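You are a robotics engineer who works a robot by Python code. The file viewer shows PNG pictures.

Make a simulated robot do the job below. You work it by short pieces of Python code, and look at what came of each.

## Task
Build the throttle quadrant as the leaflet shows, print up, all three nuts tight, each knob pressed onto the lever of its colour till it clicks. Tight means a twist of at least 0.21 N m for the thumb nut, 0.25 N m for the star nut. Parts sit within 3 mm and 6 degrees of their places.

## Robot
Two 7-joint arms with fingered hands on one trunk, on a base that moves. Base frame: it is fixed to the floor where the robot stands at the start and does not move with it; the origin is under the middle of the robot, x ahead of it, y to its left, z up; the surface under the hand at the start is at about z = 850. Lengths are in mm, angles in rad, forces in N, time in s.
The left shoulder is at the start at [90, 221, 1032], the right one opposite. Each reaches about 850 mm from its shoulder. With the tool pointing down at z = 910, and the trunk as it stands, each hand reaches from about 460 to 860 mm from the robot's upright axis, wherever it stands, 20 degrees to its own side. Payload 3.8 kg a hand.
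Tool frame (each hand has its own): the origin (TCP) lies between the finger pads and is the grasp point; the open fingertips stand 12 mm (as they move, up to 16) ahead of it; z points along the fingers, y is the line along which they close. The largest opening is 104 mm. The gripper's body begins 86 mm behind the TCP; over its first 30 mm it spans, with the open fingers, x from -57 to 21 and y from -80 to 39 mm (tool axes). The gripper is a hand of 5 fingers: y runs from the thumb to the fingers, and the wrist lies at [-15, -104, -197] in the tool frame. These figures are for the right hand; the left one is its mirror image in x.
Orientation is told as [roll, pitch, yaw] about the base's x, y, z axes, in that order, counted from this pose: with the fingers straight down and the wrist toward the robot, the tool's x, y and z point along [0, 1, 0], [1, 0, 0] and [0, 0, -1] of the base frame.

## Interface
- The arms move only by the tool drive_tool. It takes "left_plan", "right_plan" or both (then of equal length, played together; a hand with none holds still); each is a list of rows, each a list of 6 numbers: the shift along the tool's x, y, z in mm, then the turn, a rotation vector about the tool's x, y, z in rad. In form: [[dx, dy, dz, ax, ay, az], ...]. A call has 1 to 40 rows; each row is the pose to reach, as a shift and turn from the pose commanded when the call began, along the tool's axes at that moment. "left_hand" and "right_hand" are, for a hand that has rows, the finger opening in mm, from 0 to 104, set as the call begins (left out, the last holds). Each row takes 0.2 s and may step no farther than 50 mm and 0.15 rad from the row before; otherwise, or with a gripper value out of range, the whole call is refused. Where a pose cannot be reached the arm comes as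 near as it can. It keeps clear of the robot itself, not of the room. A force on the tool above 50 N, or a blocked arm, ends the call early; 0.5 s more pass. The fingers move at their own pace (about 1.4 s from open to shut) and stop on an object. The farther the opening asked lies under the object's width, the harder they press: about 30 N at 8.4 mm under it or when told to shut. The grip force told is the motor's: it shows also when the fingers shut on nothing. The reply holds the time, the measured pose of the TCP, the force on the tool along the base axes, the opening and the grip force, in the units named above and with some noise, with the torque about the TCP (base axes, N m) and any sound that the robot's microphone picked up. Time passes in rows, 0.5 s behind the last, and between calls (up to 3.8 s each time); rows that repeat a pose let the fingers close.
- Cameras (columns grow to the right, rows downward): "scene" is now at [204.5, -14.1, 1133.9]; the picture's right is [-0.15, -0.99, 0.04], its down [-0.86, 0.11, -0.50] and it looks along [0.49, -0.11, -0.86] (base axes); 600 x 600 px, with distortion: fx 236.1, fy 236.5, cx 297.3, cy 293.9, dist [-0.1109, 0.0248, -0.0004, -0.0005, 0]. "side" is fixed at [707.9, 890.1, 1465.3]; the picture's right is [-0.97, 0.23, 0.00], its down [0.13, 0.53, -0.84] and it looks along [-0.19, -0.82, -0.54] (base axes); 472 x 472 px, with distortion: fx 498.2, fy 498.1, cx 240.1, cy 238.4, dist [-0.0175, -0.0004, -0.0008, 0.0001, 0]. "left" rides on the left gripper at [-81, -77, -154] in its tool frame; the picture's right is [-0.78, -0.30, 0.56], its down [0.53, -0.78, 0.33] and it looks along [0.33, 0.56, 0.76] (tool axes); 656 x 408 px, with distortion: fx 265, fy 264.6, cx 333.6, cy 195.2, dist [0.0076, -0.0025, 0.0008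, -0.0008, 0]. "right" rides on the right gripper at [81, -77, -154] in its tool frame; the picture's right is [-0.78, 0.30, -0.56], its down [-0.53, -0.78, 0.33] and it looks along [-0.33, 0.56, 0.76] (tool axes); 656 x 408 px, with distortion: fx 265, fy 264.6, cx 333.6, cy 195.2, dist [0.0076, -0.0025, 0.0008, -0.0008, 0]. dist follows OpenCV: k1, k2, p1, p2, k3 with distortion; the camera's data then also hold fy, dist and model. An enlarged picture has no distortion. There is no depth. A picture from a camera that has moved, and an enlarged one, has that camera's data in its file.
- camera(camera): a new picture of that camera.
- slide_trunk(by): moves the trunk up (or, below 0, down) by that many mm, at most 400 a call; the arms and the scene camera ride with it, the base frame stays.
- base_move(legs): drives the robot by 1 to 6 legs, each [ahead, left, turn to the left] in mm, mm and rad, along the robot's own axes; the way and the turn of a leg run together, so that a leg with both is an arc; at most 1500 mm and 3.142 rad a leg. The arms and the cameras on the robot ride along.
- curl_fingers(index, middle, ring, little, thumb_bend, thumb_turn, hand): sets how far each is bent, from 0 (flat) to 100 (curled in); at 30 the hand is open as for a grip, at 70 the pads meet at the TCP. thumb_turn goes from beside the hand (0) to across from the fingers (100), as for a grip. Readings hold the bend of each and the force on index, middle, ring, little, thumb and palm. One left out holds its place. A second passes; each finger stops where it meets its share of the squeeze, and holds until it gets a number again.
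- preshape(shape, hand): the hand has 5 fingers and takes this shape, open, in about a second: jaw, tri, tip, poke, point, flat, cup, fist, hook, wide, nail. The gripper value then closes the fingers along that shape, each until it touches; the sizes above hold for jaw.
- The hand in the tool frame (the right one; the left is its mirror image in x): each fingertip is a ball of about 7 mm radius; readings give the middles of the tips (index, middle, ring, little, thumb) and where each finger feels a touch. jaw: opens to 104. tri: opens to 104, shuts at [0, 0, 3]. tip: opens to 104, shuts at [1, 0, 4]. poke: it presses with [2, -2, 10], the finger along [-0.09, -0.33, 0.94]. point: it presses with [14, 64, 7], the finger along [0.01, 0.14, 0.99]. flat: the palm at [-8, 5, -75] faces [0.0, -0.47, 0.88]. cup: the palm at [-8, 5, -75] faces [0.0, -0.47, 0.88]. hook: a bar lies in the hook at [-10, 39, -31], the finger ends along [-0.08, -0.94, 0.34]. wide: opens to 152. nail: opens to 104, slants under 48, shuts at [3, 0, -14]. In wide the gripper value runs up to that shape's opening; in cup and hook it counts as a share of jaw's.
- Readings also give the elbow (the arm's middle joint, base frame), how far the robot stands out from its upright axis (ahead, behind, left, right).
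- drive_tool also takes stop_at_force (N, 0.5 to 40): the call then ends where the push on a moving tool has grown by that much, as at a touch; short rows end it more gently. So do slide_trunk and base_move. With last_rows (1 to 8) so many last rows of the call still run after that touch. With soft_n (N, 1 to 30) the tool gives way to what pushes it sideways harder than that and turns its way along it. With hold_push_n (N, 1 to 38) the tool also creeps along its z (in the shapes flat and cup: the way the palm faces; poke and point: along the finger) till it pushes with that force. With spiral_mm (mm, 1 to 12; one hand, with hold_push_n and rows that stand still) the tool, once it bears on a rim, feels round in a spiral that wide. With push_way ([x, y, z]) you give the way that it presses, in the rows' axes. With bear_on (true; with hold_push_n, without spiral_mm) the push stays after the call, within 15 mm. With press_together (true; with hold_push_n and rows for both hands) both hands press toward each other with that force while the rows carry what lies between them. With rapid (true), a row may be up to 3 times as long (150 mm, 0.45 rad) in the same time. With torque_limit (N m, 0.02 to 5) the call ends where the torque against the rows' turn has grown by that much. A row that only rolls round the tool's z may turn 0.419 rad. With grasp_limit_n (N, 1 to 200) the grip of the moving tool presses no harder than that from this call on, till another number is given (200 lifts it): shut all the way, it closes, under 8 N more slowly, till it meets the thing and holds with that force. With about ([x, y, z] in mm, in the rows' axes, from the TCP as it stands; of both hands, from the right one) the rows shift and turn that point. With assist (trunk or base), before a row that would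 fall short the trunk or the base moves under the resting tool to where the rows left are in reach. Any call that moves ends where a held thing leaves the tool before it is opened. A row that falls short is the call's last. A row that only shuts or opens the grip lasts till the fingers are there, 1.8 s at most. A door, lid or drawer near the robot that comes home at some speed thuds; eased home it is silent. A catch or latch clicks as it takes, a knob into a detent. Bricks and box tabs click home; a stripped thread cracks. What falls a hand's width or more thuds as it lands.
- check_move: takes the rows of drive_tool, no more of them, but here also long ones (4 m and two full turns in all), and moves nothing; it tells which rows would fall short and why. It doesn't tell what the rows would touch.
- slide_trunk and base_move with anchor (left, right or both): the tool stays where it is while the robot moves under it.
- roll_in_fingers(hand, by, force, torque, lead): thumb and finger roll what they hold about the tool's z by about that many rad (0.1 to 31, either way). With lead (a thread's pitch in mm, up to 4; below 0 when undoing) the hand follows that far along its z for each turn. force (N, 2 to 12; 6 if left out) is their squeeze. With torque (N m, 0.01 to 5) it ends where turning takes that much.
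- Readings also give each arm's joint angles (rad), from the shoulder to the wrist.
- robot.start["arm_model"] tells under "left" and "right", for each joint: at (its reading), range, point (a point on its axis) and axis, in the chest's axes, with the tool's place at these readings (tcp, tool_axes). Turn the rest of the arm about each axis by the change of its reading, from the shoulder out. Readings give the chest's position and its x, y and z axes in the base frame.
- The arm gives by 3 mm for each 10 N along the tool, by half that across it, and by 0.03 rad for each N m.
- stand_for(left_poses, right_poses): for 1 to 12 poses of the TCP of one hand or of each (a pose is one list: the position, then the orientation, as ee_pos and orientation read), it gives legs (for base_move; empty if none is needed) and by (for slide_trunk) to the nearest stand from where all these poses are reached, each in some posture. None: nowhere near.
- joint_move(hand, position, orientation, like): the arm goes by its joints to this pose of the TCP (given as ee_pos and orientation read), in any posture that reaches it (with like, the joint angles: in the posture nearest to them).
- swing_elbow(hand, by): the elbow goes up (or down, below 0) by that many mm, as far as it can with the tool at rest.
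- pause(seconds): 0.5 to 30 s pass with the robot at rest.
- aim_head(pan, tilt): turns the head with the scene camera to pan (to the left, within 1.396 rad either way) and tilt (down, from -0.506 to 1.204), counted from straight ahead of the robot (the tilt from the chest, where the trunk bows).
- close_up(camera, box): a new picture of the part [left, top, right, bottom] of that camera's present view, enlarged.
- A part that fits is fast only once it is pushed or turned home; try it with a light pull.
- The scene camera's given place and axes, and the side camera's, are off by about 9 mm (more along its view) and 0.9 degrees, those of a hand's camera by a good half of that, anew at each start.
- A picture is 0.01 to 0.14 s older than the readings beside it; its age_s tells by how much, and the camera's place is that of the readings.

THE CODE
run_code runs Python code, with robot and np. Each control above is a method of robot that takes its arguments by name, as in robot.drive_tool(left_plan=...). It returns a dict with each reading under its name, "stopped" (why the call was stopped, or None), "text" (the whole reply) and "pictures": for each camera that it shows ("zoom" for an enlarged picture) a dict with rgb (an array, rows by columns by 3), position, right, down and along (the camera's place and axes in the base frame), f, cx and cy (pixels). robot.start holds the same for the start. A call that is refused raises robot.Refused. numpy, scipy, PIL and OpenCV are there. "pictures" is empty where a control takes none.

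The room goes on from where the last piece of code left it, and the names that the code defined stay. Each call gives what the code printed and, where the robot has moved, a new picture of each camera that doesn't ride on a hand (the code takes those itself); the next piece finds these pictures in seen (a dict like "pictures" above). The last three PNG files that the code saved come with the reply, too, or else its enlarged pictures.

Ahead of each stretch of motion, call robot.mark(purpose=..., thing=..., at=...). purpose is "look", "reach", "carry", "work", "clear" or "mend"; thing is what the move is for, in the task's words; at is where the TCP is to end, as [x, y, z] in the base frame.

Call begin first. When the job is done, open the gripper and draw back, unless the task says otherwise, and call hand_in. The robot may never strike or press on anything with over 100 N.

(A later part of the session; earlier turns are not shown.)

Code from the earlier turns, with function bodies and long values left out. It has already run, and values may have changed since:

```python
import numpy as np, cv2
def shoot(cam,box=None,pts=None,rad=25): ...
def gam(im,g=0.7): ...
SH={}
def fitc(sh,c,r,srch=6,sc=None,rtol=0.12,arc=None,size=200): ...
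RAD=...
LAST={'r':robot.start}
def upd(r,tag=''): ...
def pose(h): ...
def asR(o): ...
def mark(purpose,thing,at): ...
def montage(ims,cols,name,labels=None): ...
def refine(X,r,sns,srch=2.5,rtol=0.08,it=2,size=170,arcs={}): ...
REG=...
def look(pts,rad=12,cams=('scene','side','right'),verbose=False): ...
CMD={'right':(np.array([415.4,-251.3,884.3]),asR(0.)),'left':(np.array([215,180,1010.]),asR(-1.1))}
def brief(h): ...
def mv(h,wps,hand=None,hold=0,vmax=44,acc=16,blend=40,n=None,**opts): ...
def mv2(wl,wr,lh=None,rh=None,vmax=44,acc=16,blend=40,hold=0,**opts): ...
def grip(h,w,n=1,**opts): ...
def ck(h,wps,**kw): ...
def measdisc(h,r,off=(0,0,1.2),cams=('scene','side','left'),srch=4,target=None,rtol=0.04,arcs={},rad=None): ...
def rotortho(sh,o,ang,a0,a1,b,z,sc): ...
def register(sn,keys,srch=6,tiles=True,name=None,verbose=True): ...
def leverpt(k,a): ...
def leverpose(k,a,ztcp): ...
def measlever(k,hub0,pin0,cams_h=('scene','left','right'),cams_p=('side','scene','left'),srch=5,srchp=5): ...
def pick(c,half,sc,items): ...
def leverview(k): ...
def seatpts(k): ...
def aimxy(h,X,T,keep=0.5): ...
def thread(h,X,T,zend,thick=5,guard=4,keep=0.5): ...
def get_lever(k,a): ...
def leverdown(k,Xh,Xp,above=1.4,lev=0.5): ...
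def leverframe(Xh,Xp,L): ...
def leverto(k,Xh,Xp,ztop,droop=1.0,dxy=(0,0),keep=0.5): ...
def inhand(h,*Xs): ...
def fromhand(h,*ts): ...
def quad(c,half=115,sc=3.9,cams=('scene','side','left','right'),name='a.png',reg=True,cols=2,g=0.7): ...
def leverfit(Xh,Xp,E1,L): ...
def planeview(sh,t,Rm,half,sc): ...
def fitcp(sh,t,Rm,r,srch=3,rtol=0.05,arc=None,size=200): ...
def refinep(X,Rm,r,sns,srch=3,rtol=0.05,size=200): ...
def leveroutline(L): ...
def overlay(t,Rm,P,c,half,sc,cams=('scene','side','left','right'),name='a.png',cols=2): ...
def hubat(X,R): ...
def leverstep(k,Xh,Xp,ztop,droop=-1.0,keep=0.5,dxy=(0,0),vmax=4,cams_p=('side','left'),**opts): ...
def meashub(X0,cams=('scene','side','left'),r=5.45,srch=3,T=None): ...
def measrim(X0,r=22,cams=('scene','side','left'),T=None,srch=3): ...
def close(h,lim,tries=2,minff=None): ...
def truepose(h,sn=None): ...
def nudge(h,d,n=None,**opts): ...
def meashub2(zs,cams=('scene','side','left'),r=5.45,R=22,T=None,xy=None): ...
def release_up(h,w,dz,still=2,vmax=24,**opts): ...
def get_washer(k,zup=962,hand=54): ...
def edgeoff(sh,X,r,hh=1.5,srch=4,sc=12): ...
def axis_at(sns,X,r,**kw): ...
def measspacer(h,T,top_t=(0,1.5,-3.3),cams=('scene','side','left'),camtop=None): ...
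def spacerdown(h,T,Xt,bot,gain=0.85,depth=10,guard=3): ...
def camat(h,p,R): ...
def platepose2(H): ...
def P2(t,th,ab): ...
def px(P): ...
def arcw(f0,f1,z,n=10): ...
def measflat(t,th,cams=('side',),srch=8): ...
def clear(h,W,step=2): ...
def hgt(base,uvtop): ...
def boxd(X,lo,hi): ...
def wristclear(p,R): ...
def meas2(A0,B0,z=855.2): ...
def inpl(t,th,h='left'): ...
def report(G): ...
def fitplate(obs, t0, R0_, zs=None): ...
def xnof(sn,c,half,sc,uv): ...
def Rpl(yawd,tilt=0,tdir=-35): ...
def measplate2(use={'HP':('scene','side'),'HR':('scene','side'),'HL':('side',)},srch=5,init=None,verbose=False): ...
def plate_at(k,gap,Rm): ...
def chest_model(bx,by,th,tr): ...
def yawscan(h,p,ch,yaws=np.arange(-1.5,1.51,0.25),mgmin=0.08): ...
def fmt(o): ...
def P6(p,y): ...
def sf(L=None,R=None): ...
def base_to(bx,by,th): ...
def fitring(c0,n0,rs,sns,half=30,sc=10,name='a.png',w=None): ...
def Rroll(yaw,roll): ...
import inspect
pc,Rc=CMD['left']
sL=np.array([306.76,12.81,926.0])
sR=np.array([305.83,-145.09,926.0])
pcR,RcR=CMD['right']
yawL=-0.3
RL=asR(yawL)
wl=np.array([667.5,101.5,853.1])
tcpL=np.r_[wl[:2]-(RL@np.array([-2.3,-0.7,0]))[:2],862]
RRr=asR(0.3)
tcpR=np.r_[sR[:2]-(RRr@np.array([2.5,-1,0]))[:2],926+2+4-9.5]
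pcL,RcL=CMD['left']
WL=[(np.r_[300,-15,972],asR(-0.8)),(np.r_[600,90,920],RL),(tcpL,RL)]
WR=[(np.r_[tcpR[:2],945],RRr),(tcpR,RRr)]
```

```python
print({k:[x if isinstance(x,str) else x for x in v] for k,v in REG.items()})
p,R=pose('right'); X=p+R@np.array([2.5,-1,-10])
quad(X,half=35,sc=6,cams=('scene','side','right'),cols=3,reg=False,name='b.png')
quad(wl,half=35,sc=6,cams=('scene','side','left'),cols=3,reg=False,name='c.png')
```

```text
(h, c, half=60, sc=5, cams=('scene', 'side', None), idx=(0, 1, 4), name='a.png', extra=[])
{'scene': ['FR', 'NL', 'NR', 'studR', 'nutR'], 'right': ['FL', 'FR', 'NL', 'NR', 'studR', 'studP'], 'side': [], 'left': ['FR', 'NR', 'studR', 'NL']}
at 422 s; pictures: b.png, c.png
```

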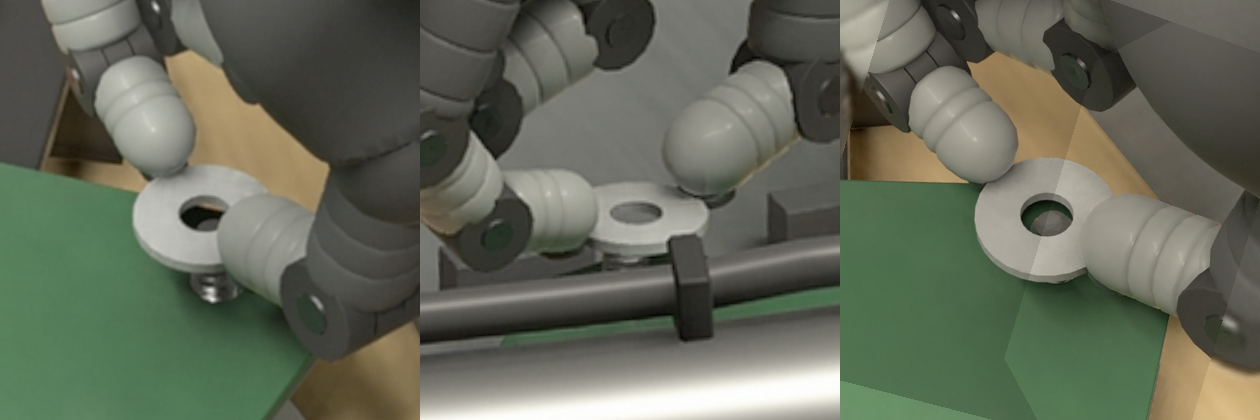

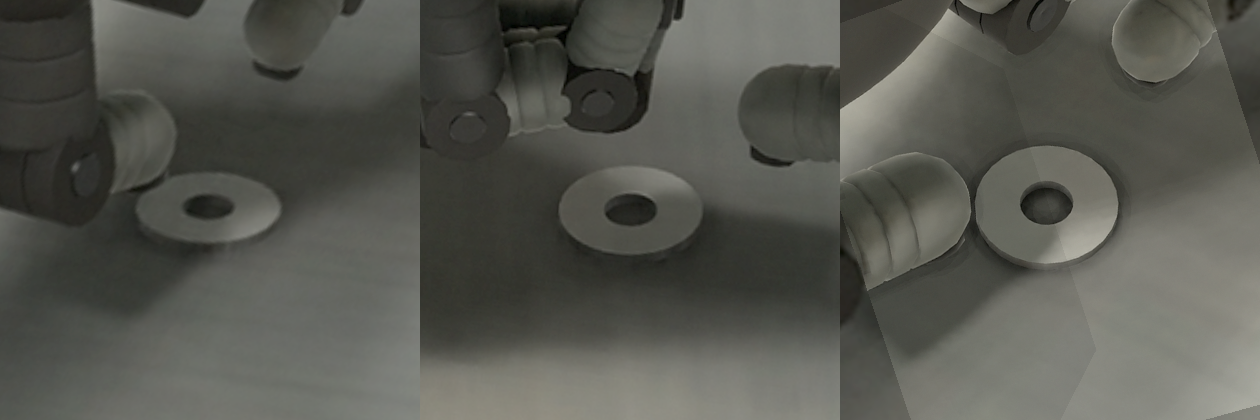

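```python
print(RAD)
REG['scene']=['FL','NL','NR','studP','studL']; REG['right']=['FL','NL','NR','studP','studL']
p,R=pose('right'); X=p+R@np.array([2.5,-1,-10])
look([X],30,('scene','side','right'),verbose=True)
X1,e,ims,ob=refine(X,4.4,['tside','tright'],srch=2.5,rtol=0.08,size=300)
print('hole',X1,e,X1-sR, R.T@(X1-p))
X2,e2,ims2,ob=refine(X1,12,['tscene','tside','tright'],srch=1.5,rtol=0.03,size=300)
print('rim',X2,e2,X2-sR)
# left
REG['left']=[]
look([wl],30,('side','left'))
p,R=pose('left')
Y,rr,xn,v=fitc(SH['tleft'],wl,12,srch=3,rtol=0.03,size=300); print('washL by left cam',Y,rr,'in tool',R.T@(Y-p))
Y2,rr,xn,v2=fitc(SH['tside'],wl,12,srch=3,rtol=0.03,size=300); print('washL by side',Y2,rr,'in tool',R.T@(Y2-p))
montage(ims+ims2+[v,v2],4,'a.png')
```

```text
{'FL': 4, 'FR': 4, 'NL': 4, 'NR': 4, 'washL': 12, 'washR': 12, 'brass': 18, 'greyHL': 4.6, 'greyHR': 4.6, 'greyHP': 5.6, 'greenHL': 4.6, 'greenHR': 4.6, 'greenHP': 5.6, 'studL': 3, 'studR': 3, 'studP': 4, 'nutL': 4.2, 'nutR': 4.2, 'star': 5.2, 'brown1': 22, 'brown2': 22, 'brown3': 22, 'brown4': 22, 'redhub': 5.5, 'bluehub': 5.5, 'blackhub': 5.5, 'spacerR': 9, 'spacerL': 9, 'blackknob': 10.9, 'redknob': 7.9, 'blackhub_now': 5.45}
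tscene err [ 0.7   0.58 -0.07] [ 0.01 -0.    0.  ] {'FL': (0.7, 0.1), 'NL': (0.8, 0.0), 'NR': (0.8, 0.0), 'studP': (0.9, 0.1), 'studL': (0.9, 0.1)}
tright err [-0.33  0.58  0.64] [-0.08  0.01 -0.02] {'FL': (1.5, 0.0), 'studP': (0.7, 0.0), 'studL': (1.3, 0.0)}
hole [ 304.7  -143.17  931.86] [0.04 0.04] [-1.13  1.92  5.86] [ 3.21 -1.74 -9.45]
rim [ 304.6  -143.06  931.94] [0.03 0.02 0.03] [-1.23  2.03  5.94]
washL by left cam [668.51 102.73 853.1 ] 12.008823529411764 in tool [0.93 1.74 8.89]
washL by side [667.39 101.52 853.1 ] 12.014411764705882 in tool [-0.57  1.02  8.9 ]
at 422 s; pictures: a.png
```

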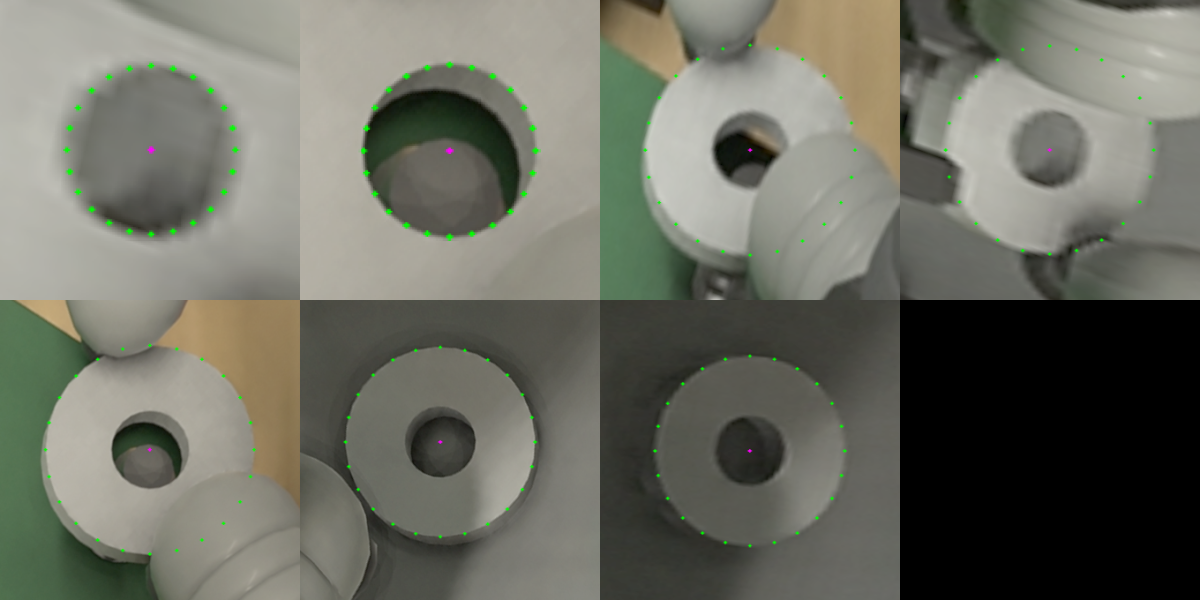

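```python
pcL,RcL=CMD['left']; pcR,RcR=CMD['right']
xyR=aimxy('right',(X1+X2)/2,sR,keep=0.7)
mark('reach','white washer',[670.3,104.8,848.5])
mv2([(np.array([670.3,104.8,848.5]),RcL)],[(np.r_[xyR,pcR[2]-2.5],RcR)],vmax=6,acc=4)
p,R=pose('right'); X=p+R@np.array([3.2,-1.7,-9.5])
look([X],30,('scene','side','right'),verbose=True)
X1,e,ims,ob=refine(X,12,['tscene','tside','tright'],srch=2,rtol=0.03,size=300)
print('rim',X1,e,X1-sR)
look([wl],30,('side','left'))
p,R=pose('left')
Y,rr,xn,v=fitc(SH['tleft'],wl,12,srch=3,rtol=0.03,size=300); print('washL by left cam',Y,rr,'in tool',R.T@(Y-p))
montage(ims+[v,gam(SH['tleft'].facing(wl,37.5,4)[0]),gam(SH['tside'].facing(wl,37.5,4)[0])],3,'a.png')
```

```text
t 422.9 left [670.6, 103.8, 846.7] [-0.002, 0.002, -0.299] F [0.0, -0.4, -0.2] T [-0.02, 0.02, 0.0] w 34.0 g 0.1 ff [0.1, 0.0, 0.1, 0.0, 0.0, 0.1] elbow [250.4, 190.2, 1076.5]
  off cmd [ 0.3 -1.  -1.8] [-0.08  0.14  0.06]
t 422.9 right [308.1, -147.9, 920.2] [0.003, 0.0, 0.298] F [0.7, -0.2, 0.0] T [-0.02, 0.02, -0.02] w 16.3 g 4.8 ff [6.0, 0.0, 0.1, 0.0, 5.9, 0.0] elbow [36.1, -460.9, 1040.9]
  off cmd [-0.5  0.8  0.2] [ 0.16  0.05 -0.11]
tscene err [ 0.45  0.73 -0.4 ] [ 0.02 -0.01 -0.  ] {'FL': (0.5, 0.1), 'NL': (0.7, 0.0), 'NR': (0.7, 0.0), 'studP': (0.7, 0.1), 'studL': (0.7, 0.1)}
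tright err [-1.15  0.41 -0.9 ] [-0.05 -0.01  0.06] {'FL': (1.2, 0.0), 'studP': (1.9, 0.0), 'studL': (1.7, 0.0)}
rim [ 305.57 -145.27  929.53] [0.05 0.01 0.05] [-0.26 -0.18  3.53]
washL by left cam [668.43 100.2  853.1 ] 11.90264705882353 in tool [-4.09 -1.02 -6.39]
at 423 s; pictures: scene, side, a.png
```

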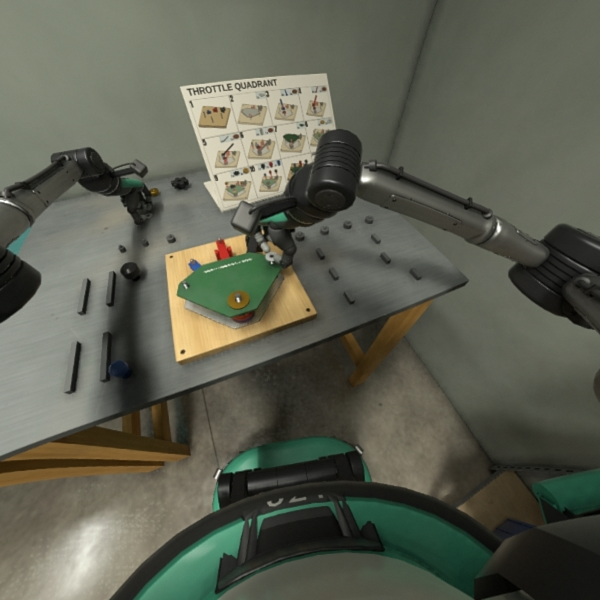

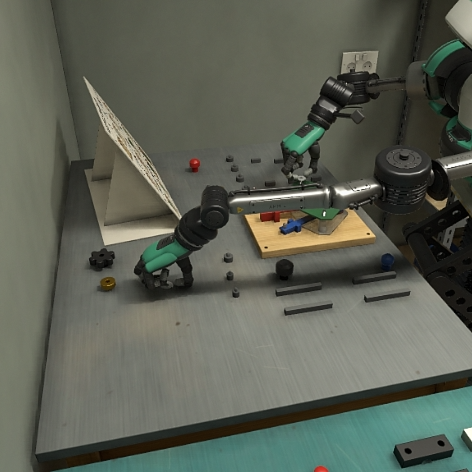

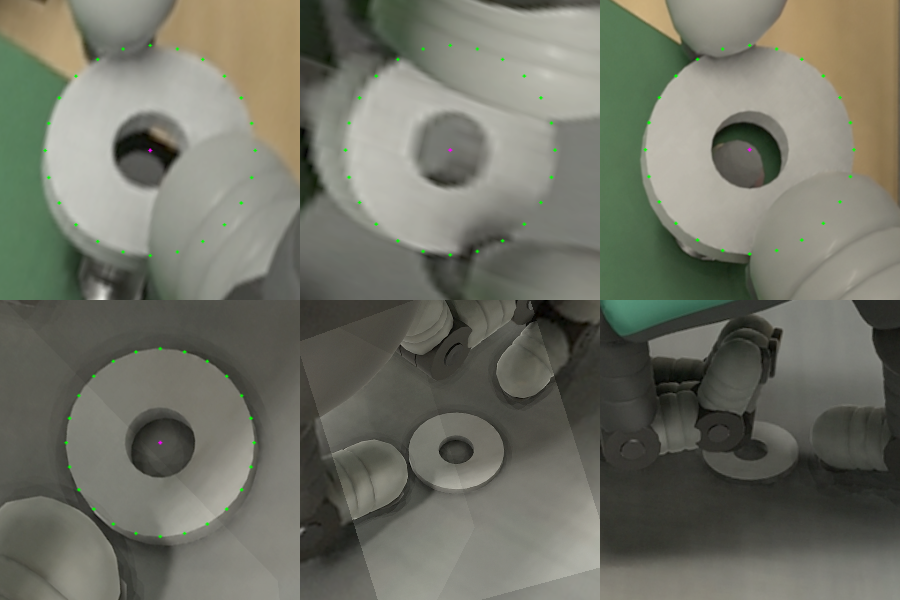

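```python
pc,Rc=CMD['right']
mark('carry','white washer',pc+[0,0,-13])
r=mv('right',[(pc+[0.15,0.1,-1.5],Rc,0.5),(pc+[0.15,0.1,-6],Rc,0.6),(pc+[0.15,0.1,-12.8],Rc)],vmax=4,acc=3,blend=0.5,stop_at_force=3)
quad([305.8,-145.1,918],half=35,sc=6,cams=('scene','side','right'),cols=3)
```

```text
t 424.3 right [308.1, -149.2, 906.6] [0.003, 0.0, 0.298] F [-0.2, -0.9, -0.2] T [-0.03, 0.04, 0.01] w 16.7 g 5.2 ff [6.1, 0.0, 0.0, 0.0, 6.0, 0.0] elbow [37.4, -464.1, 1033.6]
  off cmd [-0.7 -0.6 -0.6] [ 0.16  0.05 -0.11]
at 424 s; pictures: scene, side, a.png
```

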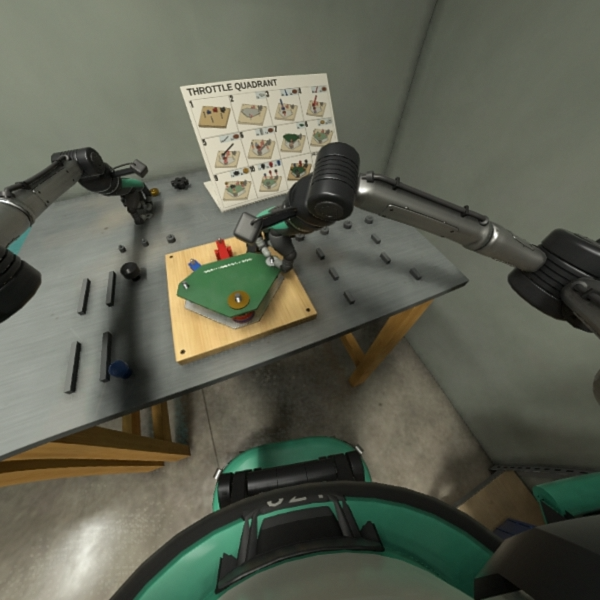

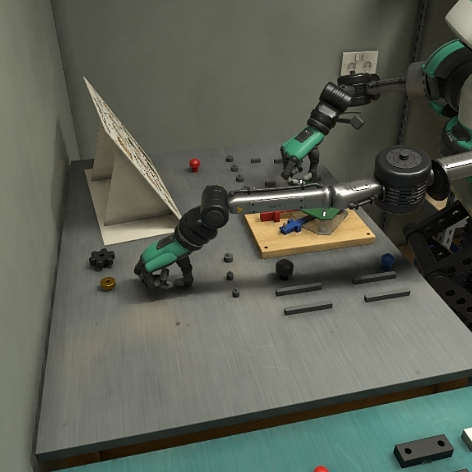

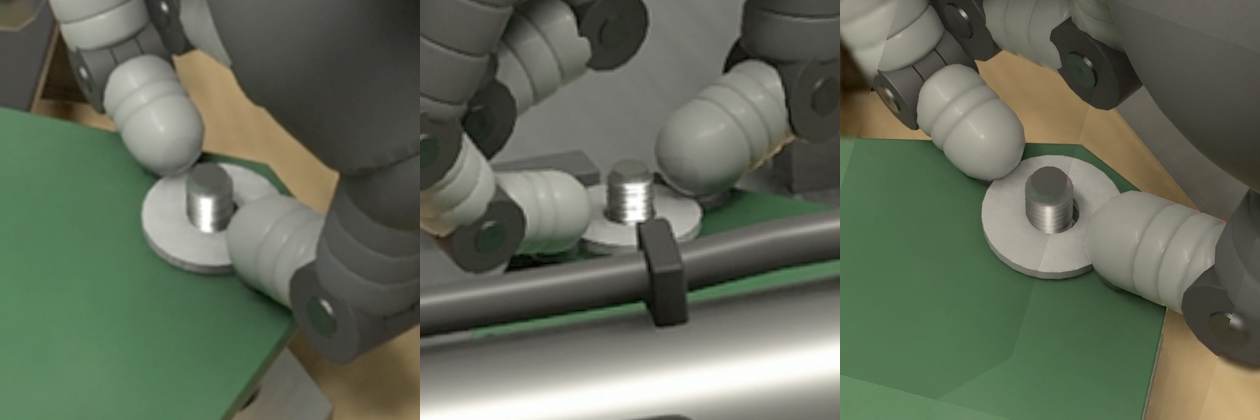

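```python
im1=gam(SH['tright'].facing(np.array([305.83,-145.09,921.]),8,40)[0]); im2=gam(SH['tscene'].facing(np.array([305.83,-145.09,921.]),8,40)[0])
montage([im1,im2],2,'b.png')
pc,Rc=CMD['right']
mark('clear','white washer',pc+[0,0,40])
release_up('right',30,40,still=2)
mark('reach','white washer',[670.0,102.8,844])
r=upd(robot.drive_tool(left_plan=[[-0.5,0,0,0,0,0]]+[[-1.0,0,0,0,0,0]]*3,hold_push_n=3)); brief('left'); CMD['left']=pose('left')
r=upd(robot.drive_tool(left_plan=[[0.]*6]*5,left_hand=0,grasp_limit_n=5,hold_push_n=3)); brief('left'); CMD['left']=pose('left')
print(r['left_fingertips'],r.get('left_touch'))
quad(wl,half=35,sc=6,cams=('scene','side','left'),cols=3,reg=False,name='c.png')
```

```text
t 426.7 right [306.4, -147.0, 945.0] [0.003, 0.0, 0.298] F [0.2, 0.5, -0.1] T [-0.01, -0.03, -0.02] w 29.4 g 0.1 ff [0.0, 0.0, 0.0, 0.0, 0.0, 0.0] elbow [45.9, -458.7, 1049.9]
  off cmd [-2.4  1.6 -2.2] [ 0.16  0.05 -0.11]
t 427.9 left [670.8, 102.7, 843.4] [-0.002, 0.0, -0.299] F [0.2, -0.08, 0.25] T [-0.02, -0.04, 0.04] w 34.2 g 0.0 ff [1.5, 0.0, 0.0, 0.0, 0.0, 0.0] elbow [250.6, 191.5, 1076.3]
t 430.3 left [670.6, 101.7, 844.4] [-0.001, -0.001, -0.301] F [-0.23, 0.77, 3.33] T [-0.04, -0.03, -0.02] w 16.3 g 5.4 ff [8.2, 0.0, 0.0, 0.0, 6.6, 0.0] elbow [250.8, 188.9, 1078.0]
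[[-3.0, 14.6, -13.4], [9.2, -1.8, -56.8], [25.0, -6.1, -63.9], [36.4, -5.8, -69.0], [-3.2, -18.4, -15.5]] [[-0.8, 11.5, -7.7], None, None, None, [0.8, -12.0, -7.0]]
at 430 s; pictures: scene, side, b.png, c.png
```

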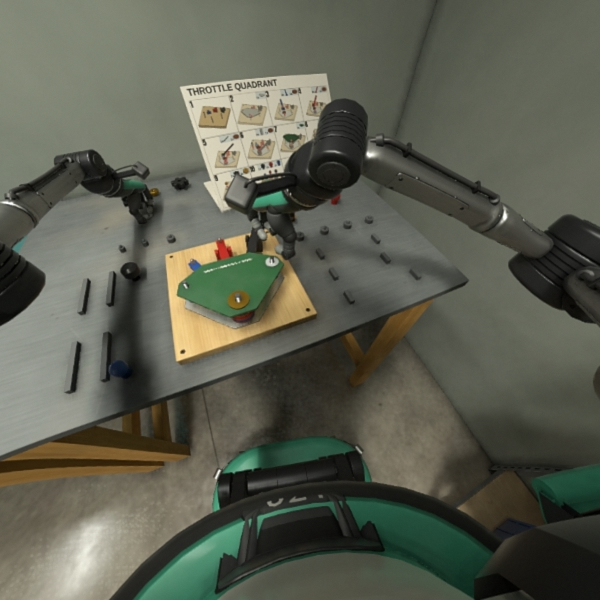

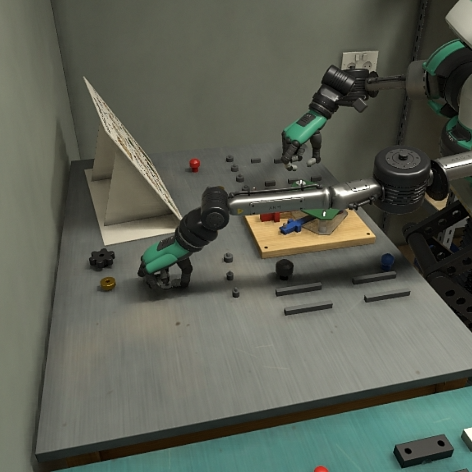

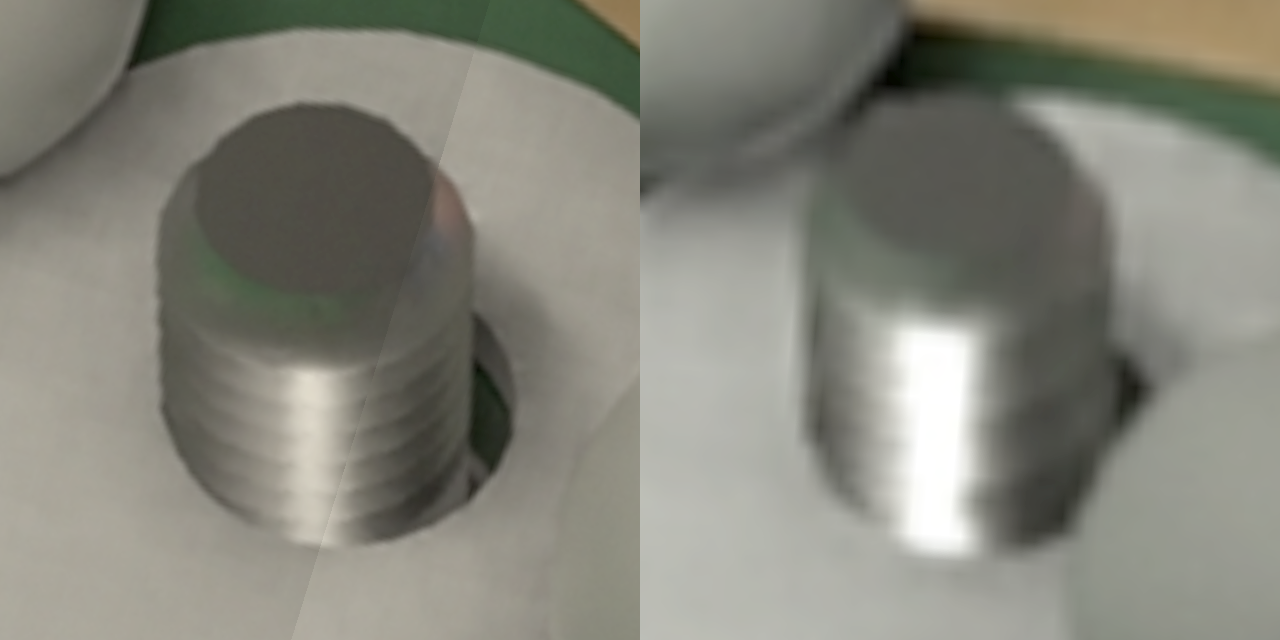

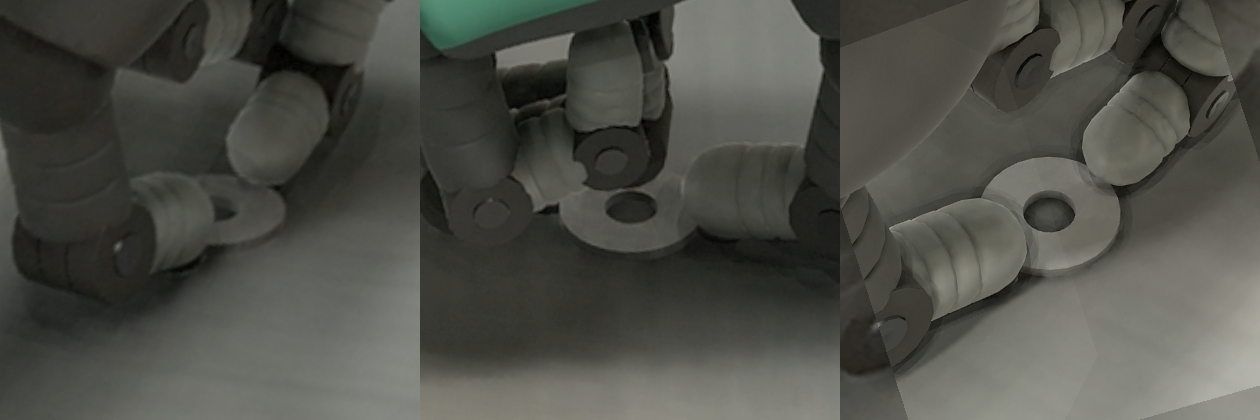

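```python
pc,Rc=CMD['left']
mark('carry','white washer',[309,15,922.5])
mv('left',[(pc+[0,0,24],Rc)],vmax=8,acc=5)
p,R=pose('left'); X=p+R@np.array([-2.5,-1.5,-9.3])
look([X],30,('side','left'))
X1,e,ims,ob=refine(X,12,['tside','tleft'],srch=3,rtol=0.03,size=300)
print('rim',X1,e,'in tool',R.T@(X1-p))
montage(ims+[gam(SH['t'+c].facing(X,37.5,4)[0]) for c in('side','left')],4,'a.png')
ch=chest_model(*LAST['r']['robot x, y, heading'],75)
ys=np.arange(-2,2.01,0.25)
for h,p_ in [('left',[307,13,923]),('left',[307,13,935]),('left',[244,-66,940]),('right',[306,-145,935]),('right',[490,-255.6,866]),('right',[244,-66,940]),('right',[307,13,935])]:
    print(h,p_,fmt(yawscan(h,p_,ch,ys)))
```

```text
t 431.9 left [669.7, 100.8, 866.7] [-0.004, -0.002, -0.301] F [0.2, -0.2, -0.9] T [0.01, -0.02, 0.0] w 16.0 g 5.2 ff [5.0, 0.0, 0.1, 0.0, 4.9, 0.1] elbow [251.7, 201.4, 1087.4]
  off cmd [-0.9 -0.9 -1.7] [-0.18 -0.   -0.  ]
rim [668.1   99.01 874.42] [0.05 0.05] in tool [-2.22 -0.98 -7.71]
left [307, 13, 923] -2.00..1.25(0.60)
left [307, 13, 935] -2.00..1.25(0.59)
left [244, -66, 940] -2.00..1.25(0.47)
right [306, -145, 935] -2.00..2.00(0.70)
right [490, -255.6, 866] -1.50..1.00(0.86)
right [244, -66, 940] -1.75..2.00(0.70)
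right [307, 13, 935] -1.00..2.00(0.71)
at 432 s; pictures: scene, side, a.png
```

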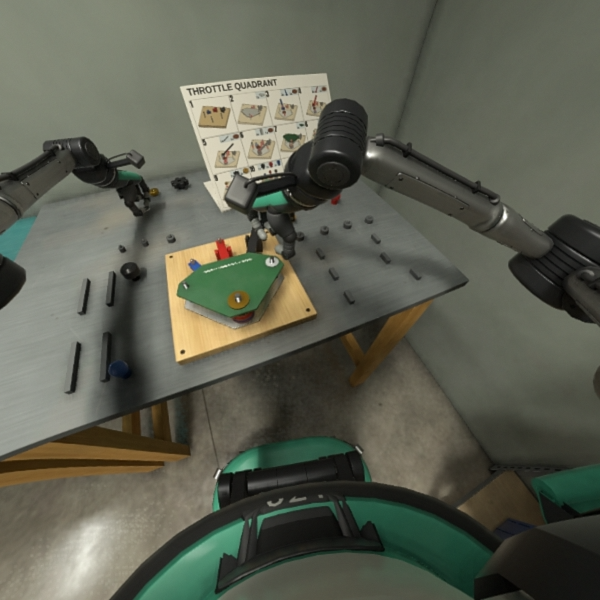

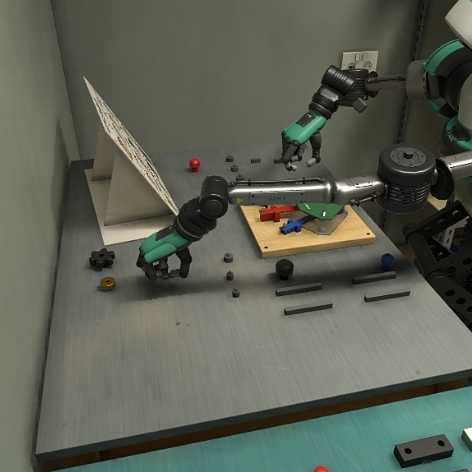

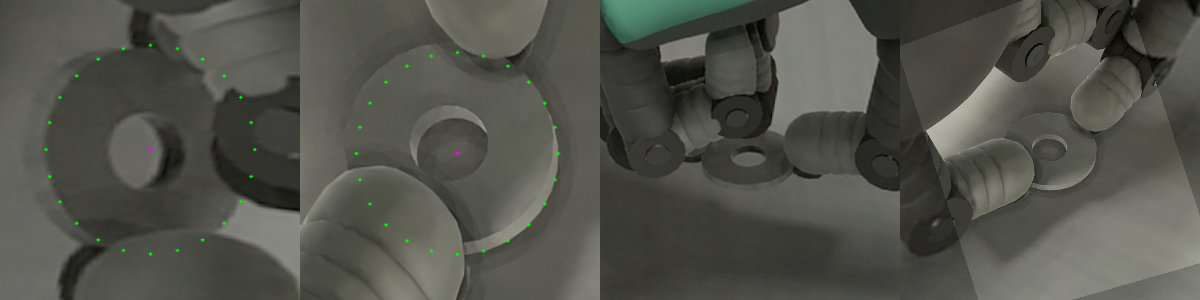

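```python
nR=np.array([490.1,-255.6,867.1])
s=shoot('right',pts=[nR],rad=25); SH['tright']=s
s2=shoot('scene',pts=[nR],rad=25); SH['tscene']=s2
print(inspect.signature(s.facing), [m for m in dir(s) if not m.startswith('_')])
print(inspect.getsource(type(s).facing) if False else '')
montage([gam(s.facing(nR,25,8)[0]),gam(s2.facing(nR,25,8)[0])],2,'a.png')
pcL,RcL=CMD['left']; pcR,RcR=CMD['right']
RL=asR(-0.8)
tcpL=np.r_[sL[:2]-(RL@np.array([-2.5,-1.0,0]))[:2],922.5]
WL=[(np.r_[600,90,925],asR(-0.35)),(np.r_[400,40,965],asR(-0.7)),(np.r_[tcpL[:2],950],RL),(tcpL,RL)]
clear('left',WL,3)
RRr=asR(0.26)
WR=[(np.r_[380,-200,950],RRr),(np.r_[nR[:2],915],RRr),(np.r_[nR[:2],867.5],RRr)]
clear('right',WR,2)
```

```text
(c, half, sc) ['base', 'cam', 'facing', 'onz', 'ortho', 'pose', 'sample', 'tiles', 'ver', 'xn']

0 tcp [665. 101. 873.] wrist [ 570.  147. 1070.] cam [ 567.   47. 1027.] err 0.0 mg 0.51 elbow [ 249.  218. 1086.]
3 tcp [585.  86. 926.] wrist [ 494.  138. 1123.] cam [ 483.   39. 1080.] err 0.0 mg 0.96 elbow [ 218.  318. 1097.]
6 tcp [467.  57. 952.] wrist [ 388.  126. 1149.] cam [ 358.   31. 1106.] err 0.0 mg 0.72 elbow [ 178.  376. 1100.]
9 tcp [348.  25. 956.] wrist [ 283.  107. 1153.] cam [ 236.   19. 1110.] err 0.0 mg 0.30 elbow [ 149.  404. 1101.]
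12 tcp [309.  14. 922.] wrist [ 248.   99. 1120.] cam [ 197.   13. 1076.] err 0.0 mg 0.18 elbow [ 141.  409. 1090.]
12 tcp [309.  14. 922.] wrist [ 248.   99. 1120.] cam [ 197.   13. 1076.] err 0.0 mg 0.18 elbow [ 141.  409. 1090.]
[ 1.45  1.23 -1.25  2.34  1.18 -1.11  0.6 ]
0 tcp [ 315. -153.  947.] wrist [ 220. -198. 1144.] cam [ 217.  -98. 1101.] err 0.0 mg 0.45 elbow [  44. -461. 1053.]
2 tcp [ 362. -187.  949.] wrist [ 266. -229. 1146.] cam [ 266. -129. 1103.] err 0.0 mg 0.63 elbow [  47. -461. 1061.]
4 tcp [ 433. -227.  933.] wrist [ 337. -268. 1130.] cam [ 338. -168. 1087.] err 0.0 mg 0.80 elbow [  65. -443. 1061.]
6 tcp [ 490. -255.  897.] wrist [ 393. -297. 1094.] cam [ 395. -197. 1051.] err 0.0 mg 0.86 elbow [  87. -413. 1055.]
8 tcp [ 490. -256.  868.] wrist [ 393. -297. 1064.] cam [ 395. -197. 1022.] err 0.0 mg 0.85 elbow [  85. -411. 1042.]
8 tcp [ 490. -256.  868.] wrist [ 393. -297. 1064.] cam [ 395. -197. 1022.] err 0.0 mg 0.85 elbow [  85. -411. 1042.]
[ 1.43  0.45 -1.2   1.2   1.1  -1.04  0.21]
at 432 s; pictures: a.png
```

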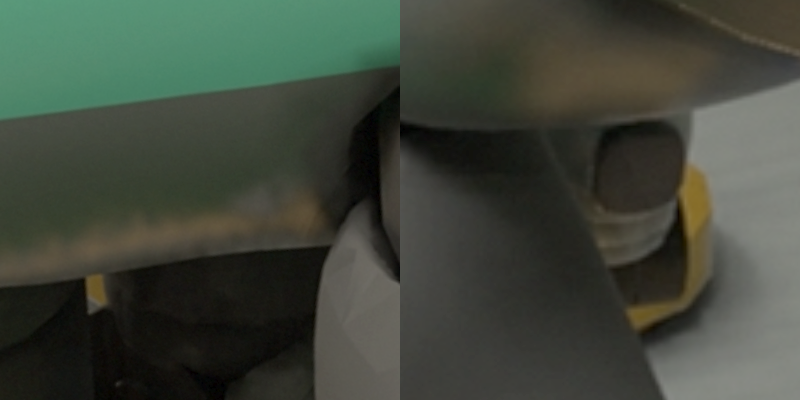

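```python
mark('reach','thumb nut',np.r_[nR[:2],867.5])
r=upd(robot.preshape(shape='tip',hand='right')); brief('right')
mark('carry','white washer (left hand), while the right reaches for the thumb nut',tcpL)
mv2(WL,WR,rh=46)
print(LAST['r']['right_fingertips'])
REG['scene']=['FR','NL','NR','studP','studR']; REG['left']=['FR','NR','studR','studP','NL','FL']
p,R=pose('left'); X=p+R@np.array([-2.5,-1,-9.5])
look([X],30,('scene','side','left'),verbose=True)
X1,e,ims,ob=refine(X,4.4,['tscene','tside','tleft'],srch=3,rtol=0.08,size=300)
print('hole',X1,e,X1-sL, R.T@(X1-p))
montage(ims+[gam(SH['t'+c].facing(X,37.5,4)[0]) for c in('scene','side','left')],3,'a.png')
```

```text
t 432.8 right [306.5, -146.8, 944.8] [0.003, 0.0, 0.298] F [0.4, 0.2, 0.2] T [0.02, -0.03, -0.01] w 91.8 g 0.0 ff [0.1, 0.0, 0.1, 0.0, 0.0, 0.0] elbow [45.9, -458.7, 1049.9]
t 436.1 left [308.7, 16.1, 920.7] [-0.004, -0.003, -0.801] F [0.4, 0.0, 0.0] T [0.02, 0.02, -0.01] w 16.4 g 5.2 ff [4.5, 0.0, 0.0, 0.1, 4.4, 0.0] elbow [137.3, 412.5, 1104.8]
  off cmd [-0.6  2.3 -1.8] [-0.28  0.04 -0.06]
t 436.1 right [490.5, -255.4, 866.6] [0.002, 0.002, 0.267] F [-0.7, 0.3, -0.2] T [0.0, -0.01, 0.02] w 45.6 g 0.0 ff [0.0, 0.1, 0.0, 0.1, 0.0, 0.0] elbow [84.1, -407.8, 1035.6]
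  off cmd [ 0.4  0.2 -0.9] [0.08 0.14 0.4 ]
[[-0.3, 30.3, 4.4], [-8.9, -2.4, -47.2], [-24.7, -6.7, -55.1], [-37.0, -8.3, -61.5], [0.1, -30.5, 3.2]]
tscene err [ 0.15  0.44 -0.24] [-0.01  0.03 -0.03] {'FR': (0.6, 0.0), 'NL': (0.7, 0.1), 'NR': (0.6, 0.1), 'studP': (0.6, 0.1), 'studR': (1.6, 1.7)}
tleft err [1.96 0.43 0.61] [-0.07  0.12 -0.07] {'FR': (2.8, 0.1), 'NR': (2.1, 0.1), 'studR': (2.3, 0.1), 'studP': (2.2, 0.0), 'NL': (2.5, 0.2), 'FL': (3.1, 0.3)}
hole [305.51  15.41 929.53] [0.09 0.2  0.24] [-1.25  2.6   3.53] [-2.81 -1.7  -8.83]
at 436 s; pictures: scene, side, a.png
```

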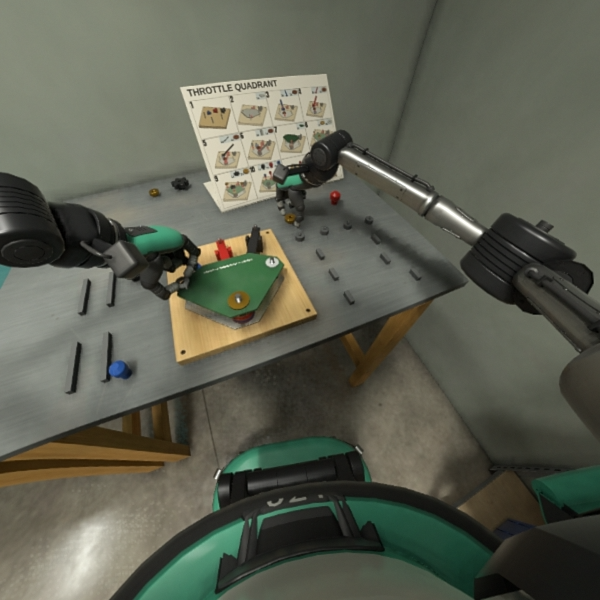

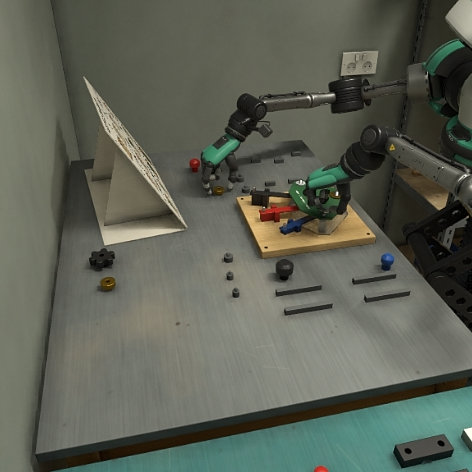

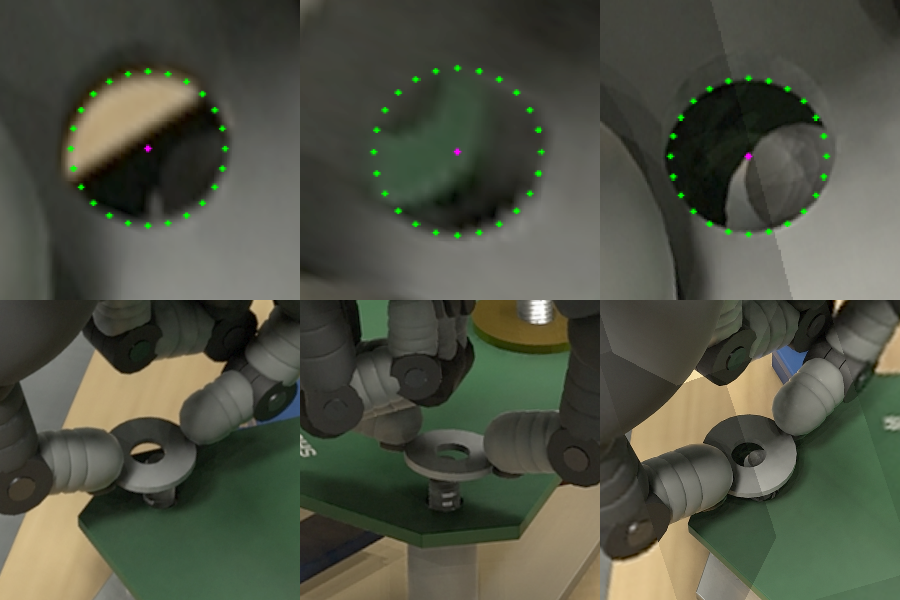

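```python
X2,e,ims,ob=refine(X1+[0,0,0.5],12,['tscene','tside','tleft'],srch=1.5,rtol=0.02,size=300)
print('rim',X2,e,X2-sL, R.T@(X2-p))
REG['right']=[]
look([nR],35,('right',))
p,R=pose('right')
Y,rr,xn,v=fitc(SH['tright'],nR,4.2,srch=3,rtol=0.1,size=300); print('nut',Y,rr,'in tool',R.T@(Y-p), 'by PT',R.T@(nR-p))
SH['tside2']=shoot('side',pts=[nR],rad=40)
montage(ims+[v,gam(SH['tright'].facing(nR,37.5,4)[0]),gam(SH['tside2'].facing(nR,37.5,4)[0])],3,'a.png')
```

```text
rim [305.36  15.61 930.28] [0.11 0.09 0.07] [-1.4   2.8   4.28] [-2.78 -1.95 -9.58]
nut [ 491.13 -255.49  867.1 ] 4.350833333333334 in tool [-0.25  0.58 -0.5 ] by PT [-0.09 -0.44 -0.5 ]
at 436 s; pictures: a.png
```

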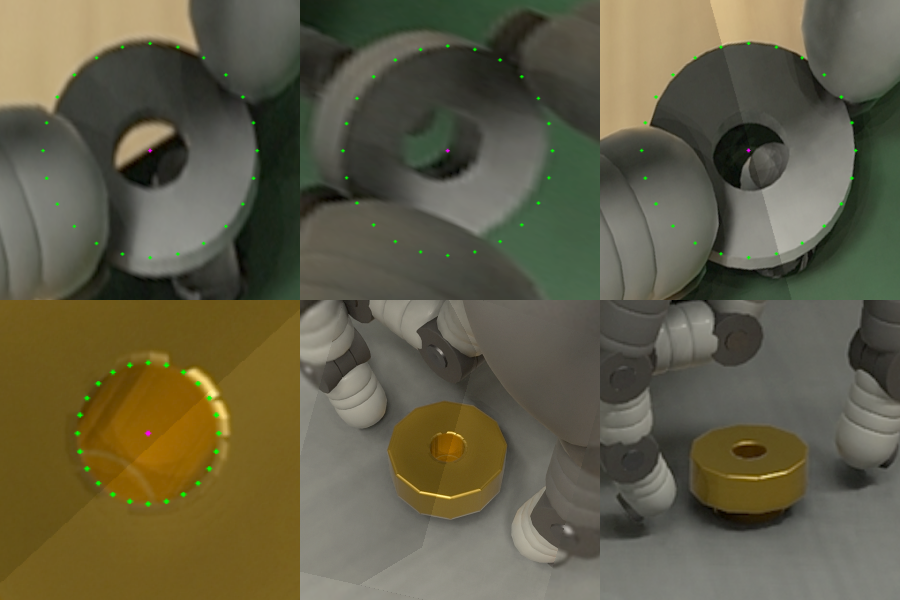

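```python
pc,Rc=CMD['left']
xy=aimxy('left',X2,sL,keep=0.7)
mv('left',[(np.r_[xy,pc[2]-0.7],Rc)],vmax=2.5,acc=3)
def meas_w(h,off,r,T,cams,srch=2,rtol=0.02,arcs={}):
    p,R=pose(h); X=p+R@np.array(off,float)
    look([X],max(30,r+10),cams)
    X1,e,ims,ob=refine(X,r,['t'+c for c in cams],srch=srch,rtol=rtol,size=300,arcs=arcs)
    print('circle',X1,e,'off',X1-T,'in tool',R.T@(X1-p))
    montage(ims+[gam(SH['t'+c].facing(X,37.5,4)[0]) for c in cams],len(cams),'a.png'); return X1
REG['scene']=['FR','NL','NR','studP']
X2=meas_w('left',(-2.8,-1.9,-9.6),12,sL,('scene','side','left'))
```

```text
t 436.7 left [309.5, 14.1, 920.1] [-0.002, -0.004, -0.804] F [-0.4, 0.1, -0.2] T [-0.03, 0.01, 0.02] w 16.4 g 5.1 ff [4.6, 0.1, 0.0, 0.1, 4.5, 0.0] elbow [138.4, 411.4, 1107.6]
  off cmd [-1.   2.4 -1.7] [-0.24 -0.08 -0.23]
circle [306.23  13.26 929.77] [0.29 0.07 0.34] off [-0.53  0.45  3.77] in tool [-2.96 -1.62 -9.67]
at 437 s; pictures: scene, side, a.png
```

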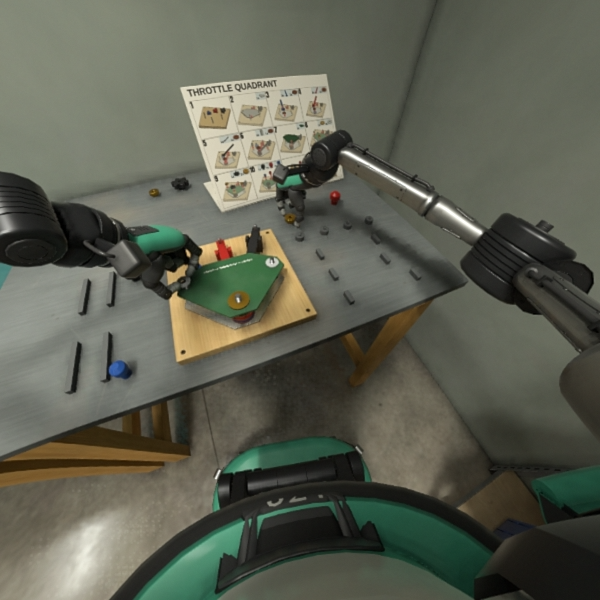

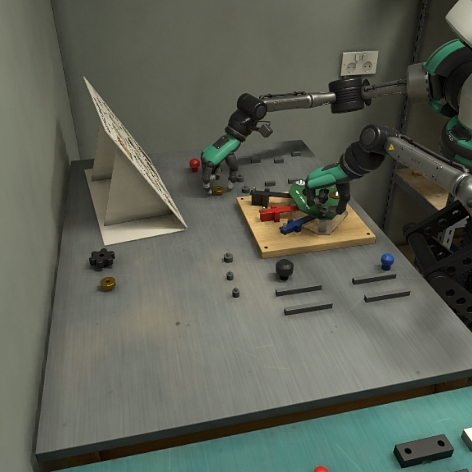

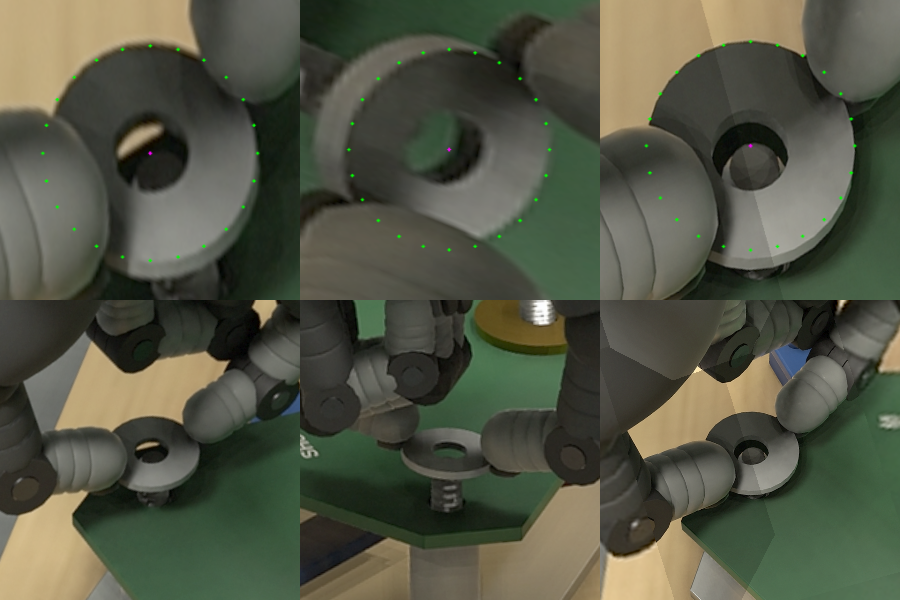

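```python
out=fitring(X2,np.array([0,0,1.]),[12,4.45],['tscene','tside','tleft'])
print(out[:2] if isinstance(out,tuple) else out)
```

```text
centre [306.27  13.21 929.52] n [-0.05 -0.01  1.  ] tilt 3.0 dir -163.8
(array([306.27,  13.21, 929.52]), array([-0.05, -0.01,  1.  ]))
at 437 s; pictures: a.png
```

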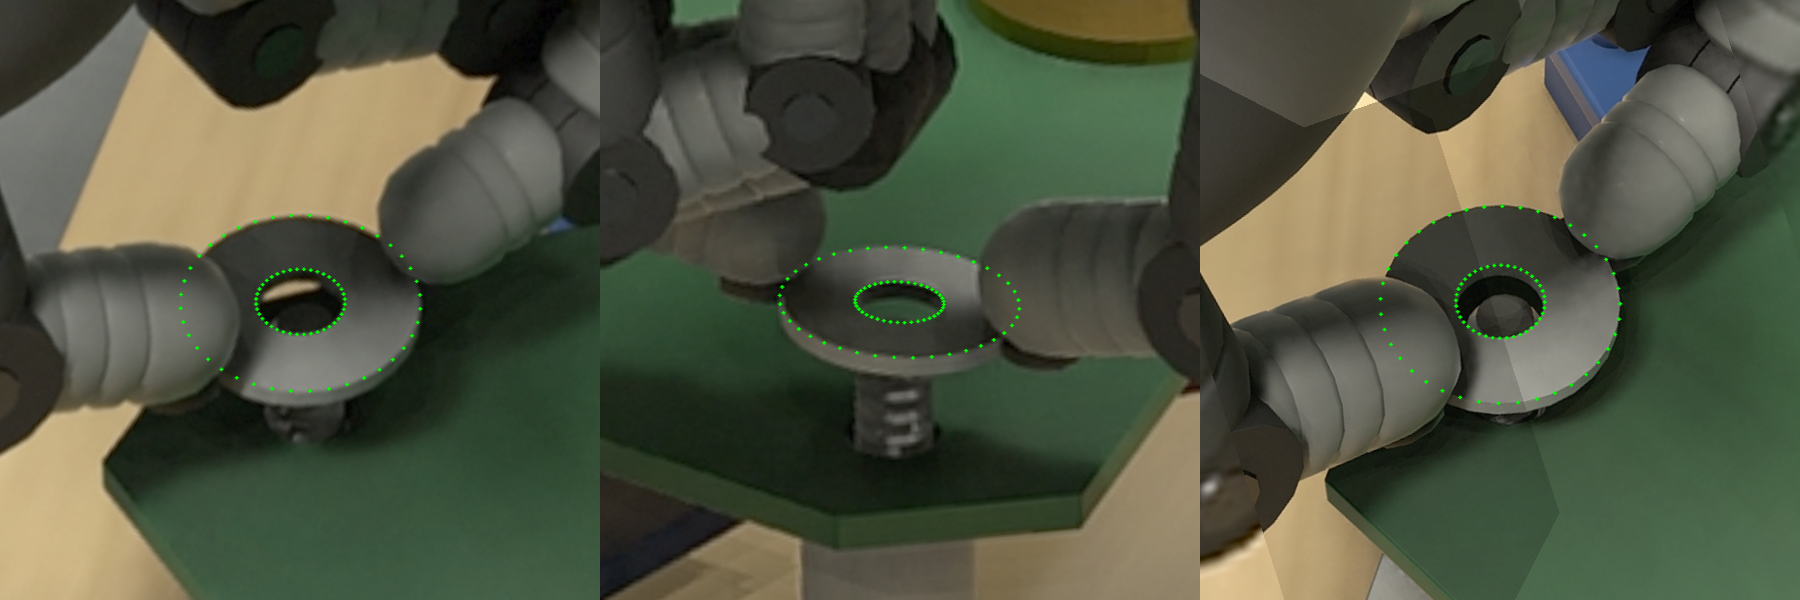

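```python
pc,Rc=CMD['left']
r=mv('left',[(pc+[0.3,-0.1,-1.5],Rc,0.5),(pc+[0.2,0.2,-6],Rc,0.6),(pc+[0.0,0.6,-12.6],Rc)],vmax=4,acc=3,blend=0.5,stop_at_force=3)
quad([306.8,12.8,918],half=35,sc=6,cams=('scene','side','left'),cols=3)
```

```text
t 438.3 left [309.4, 13.2, 907.7] [-0.005, -0.005, -0.802] F [0.5, -0.9, -0.2] T [-0.03, -0.01, -0.02] w 16.4 g 5.1 ff [4.9, 0.0, 0.0, 0.0, 5.0, 0.0] elbow [137.8, 412.6, 1104.4]
  off cmd [-1.1  0.9 -1.5] [-0.41  0.01 -0.12]
at 438 s; pictures: scene, side, a.png
```

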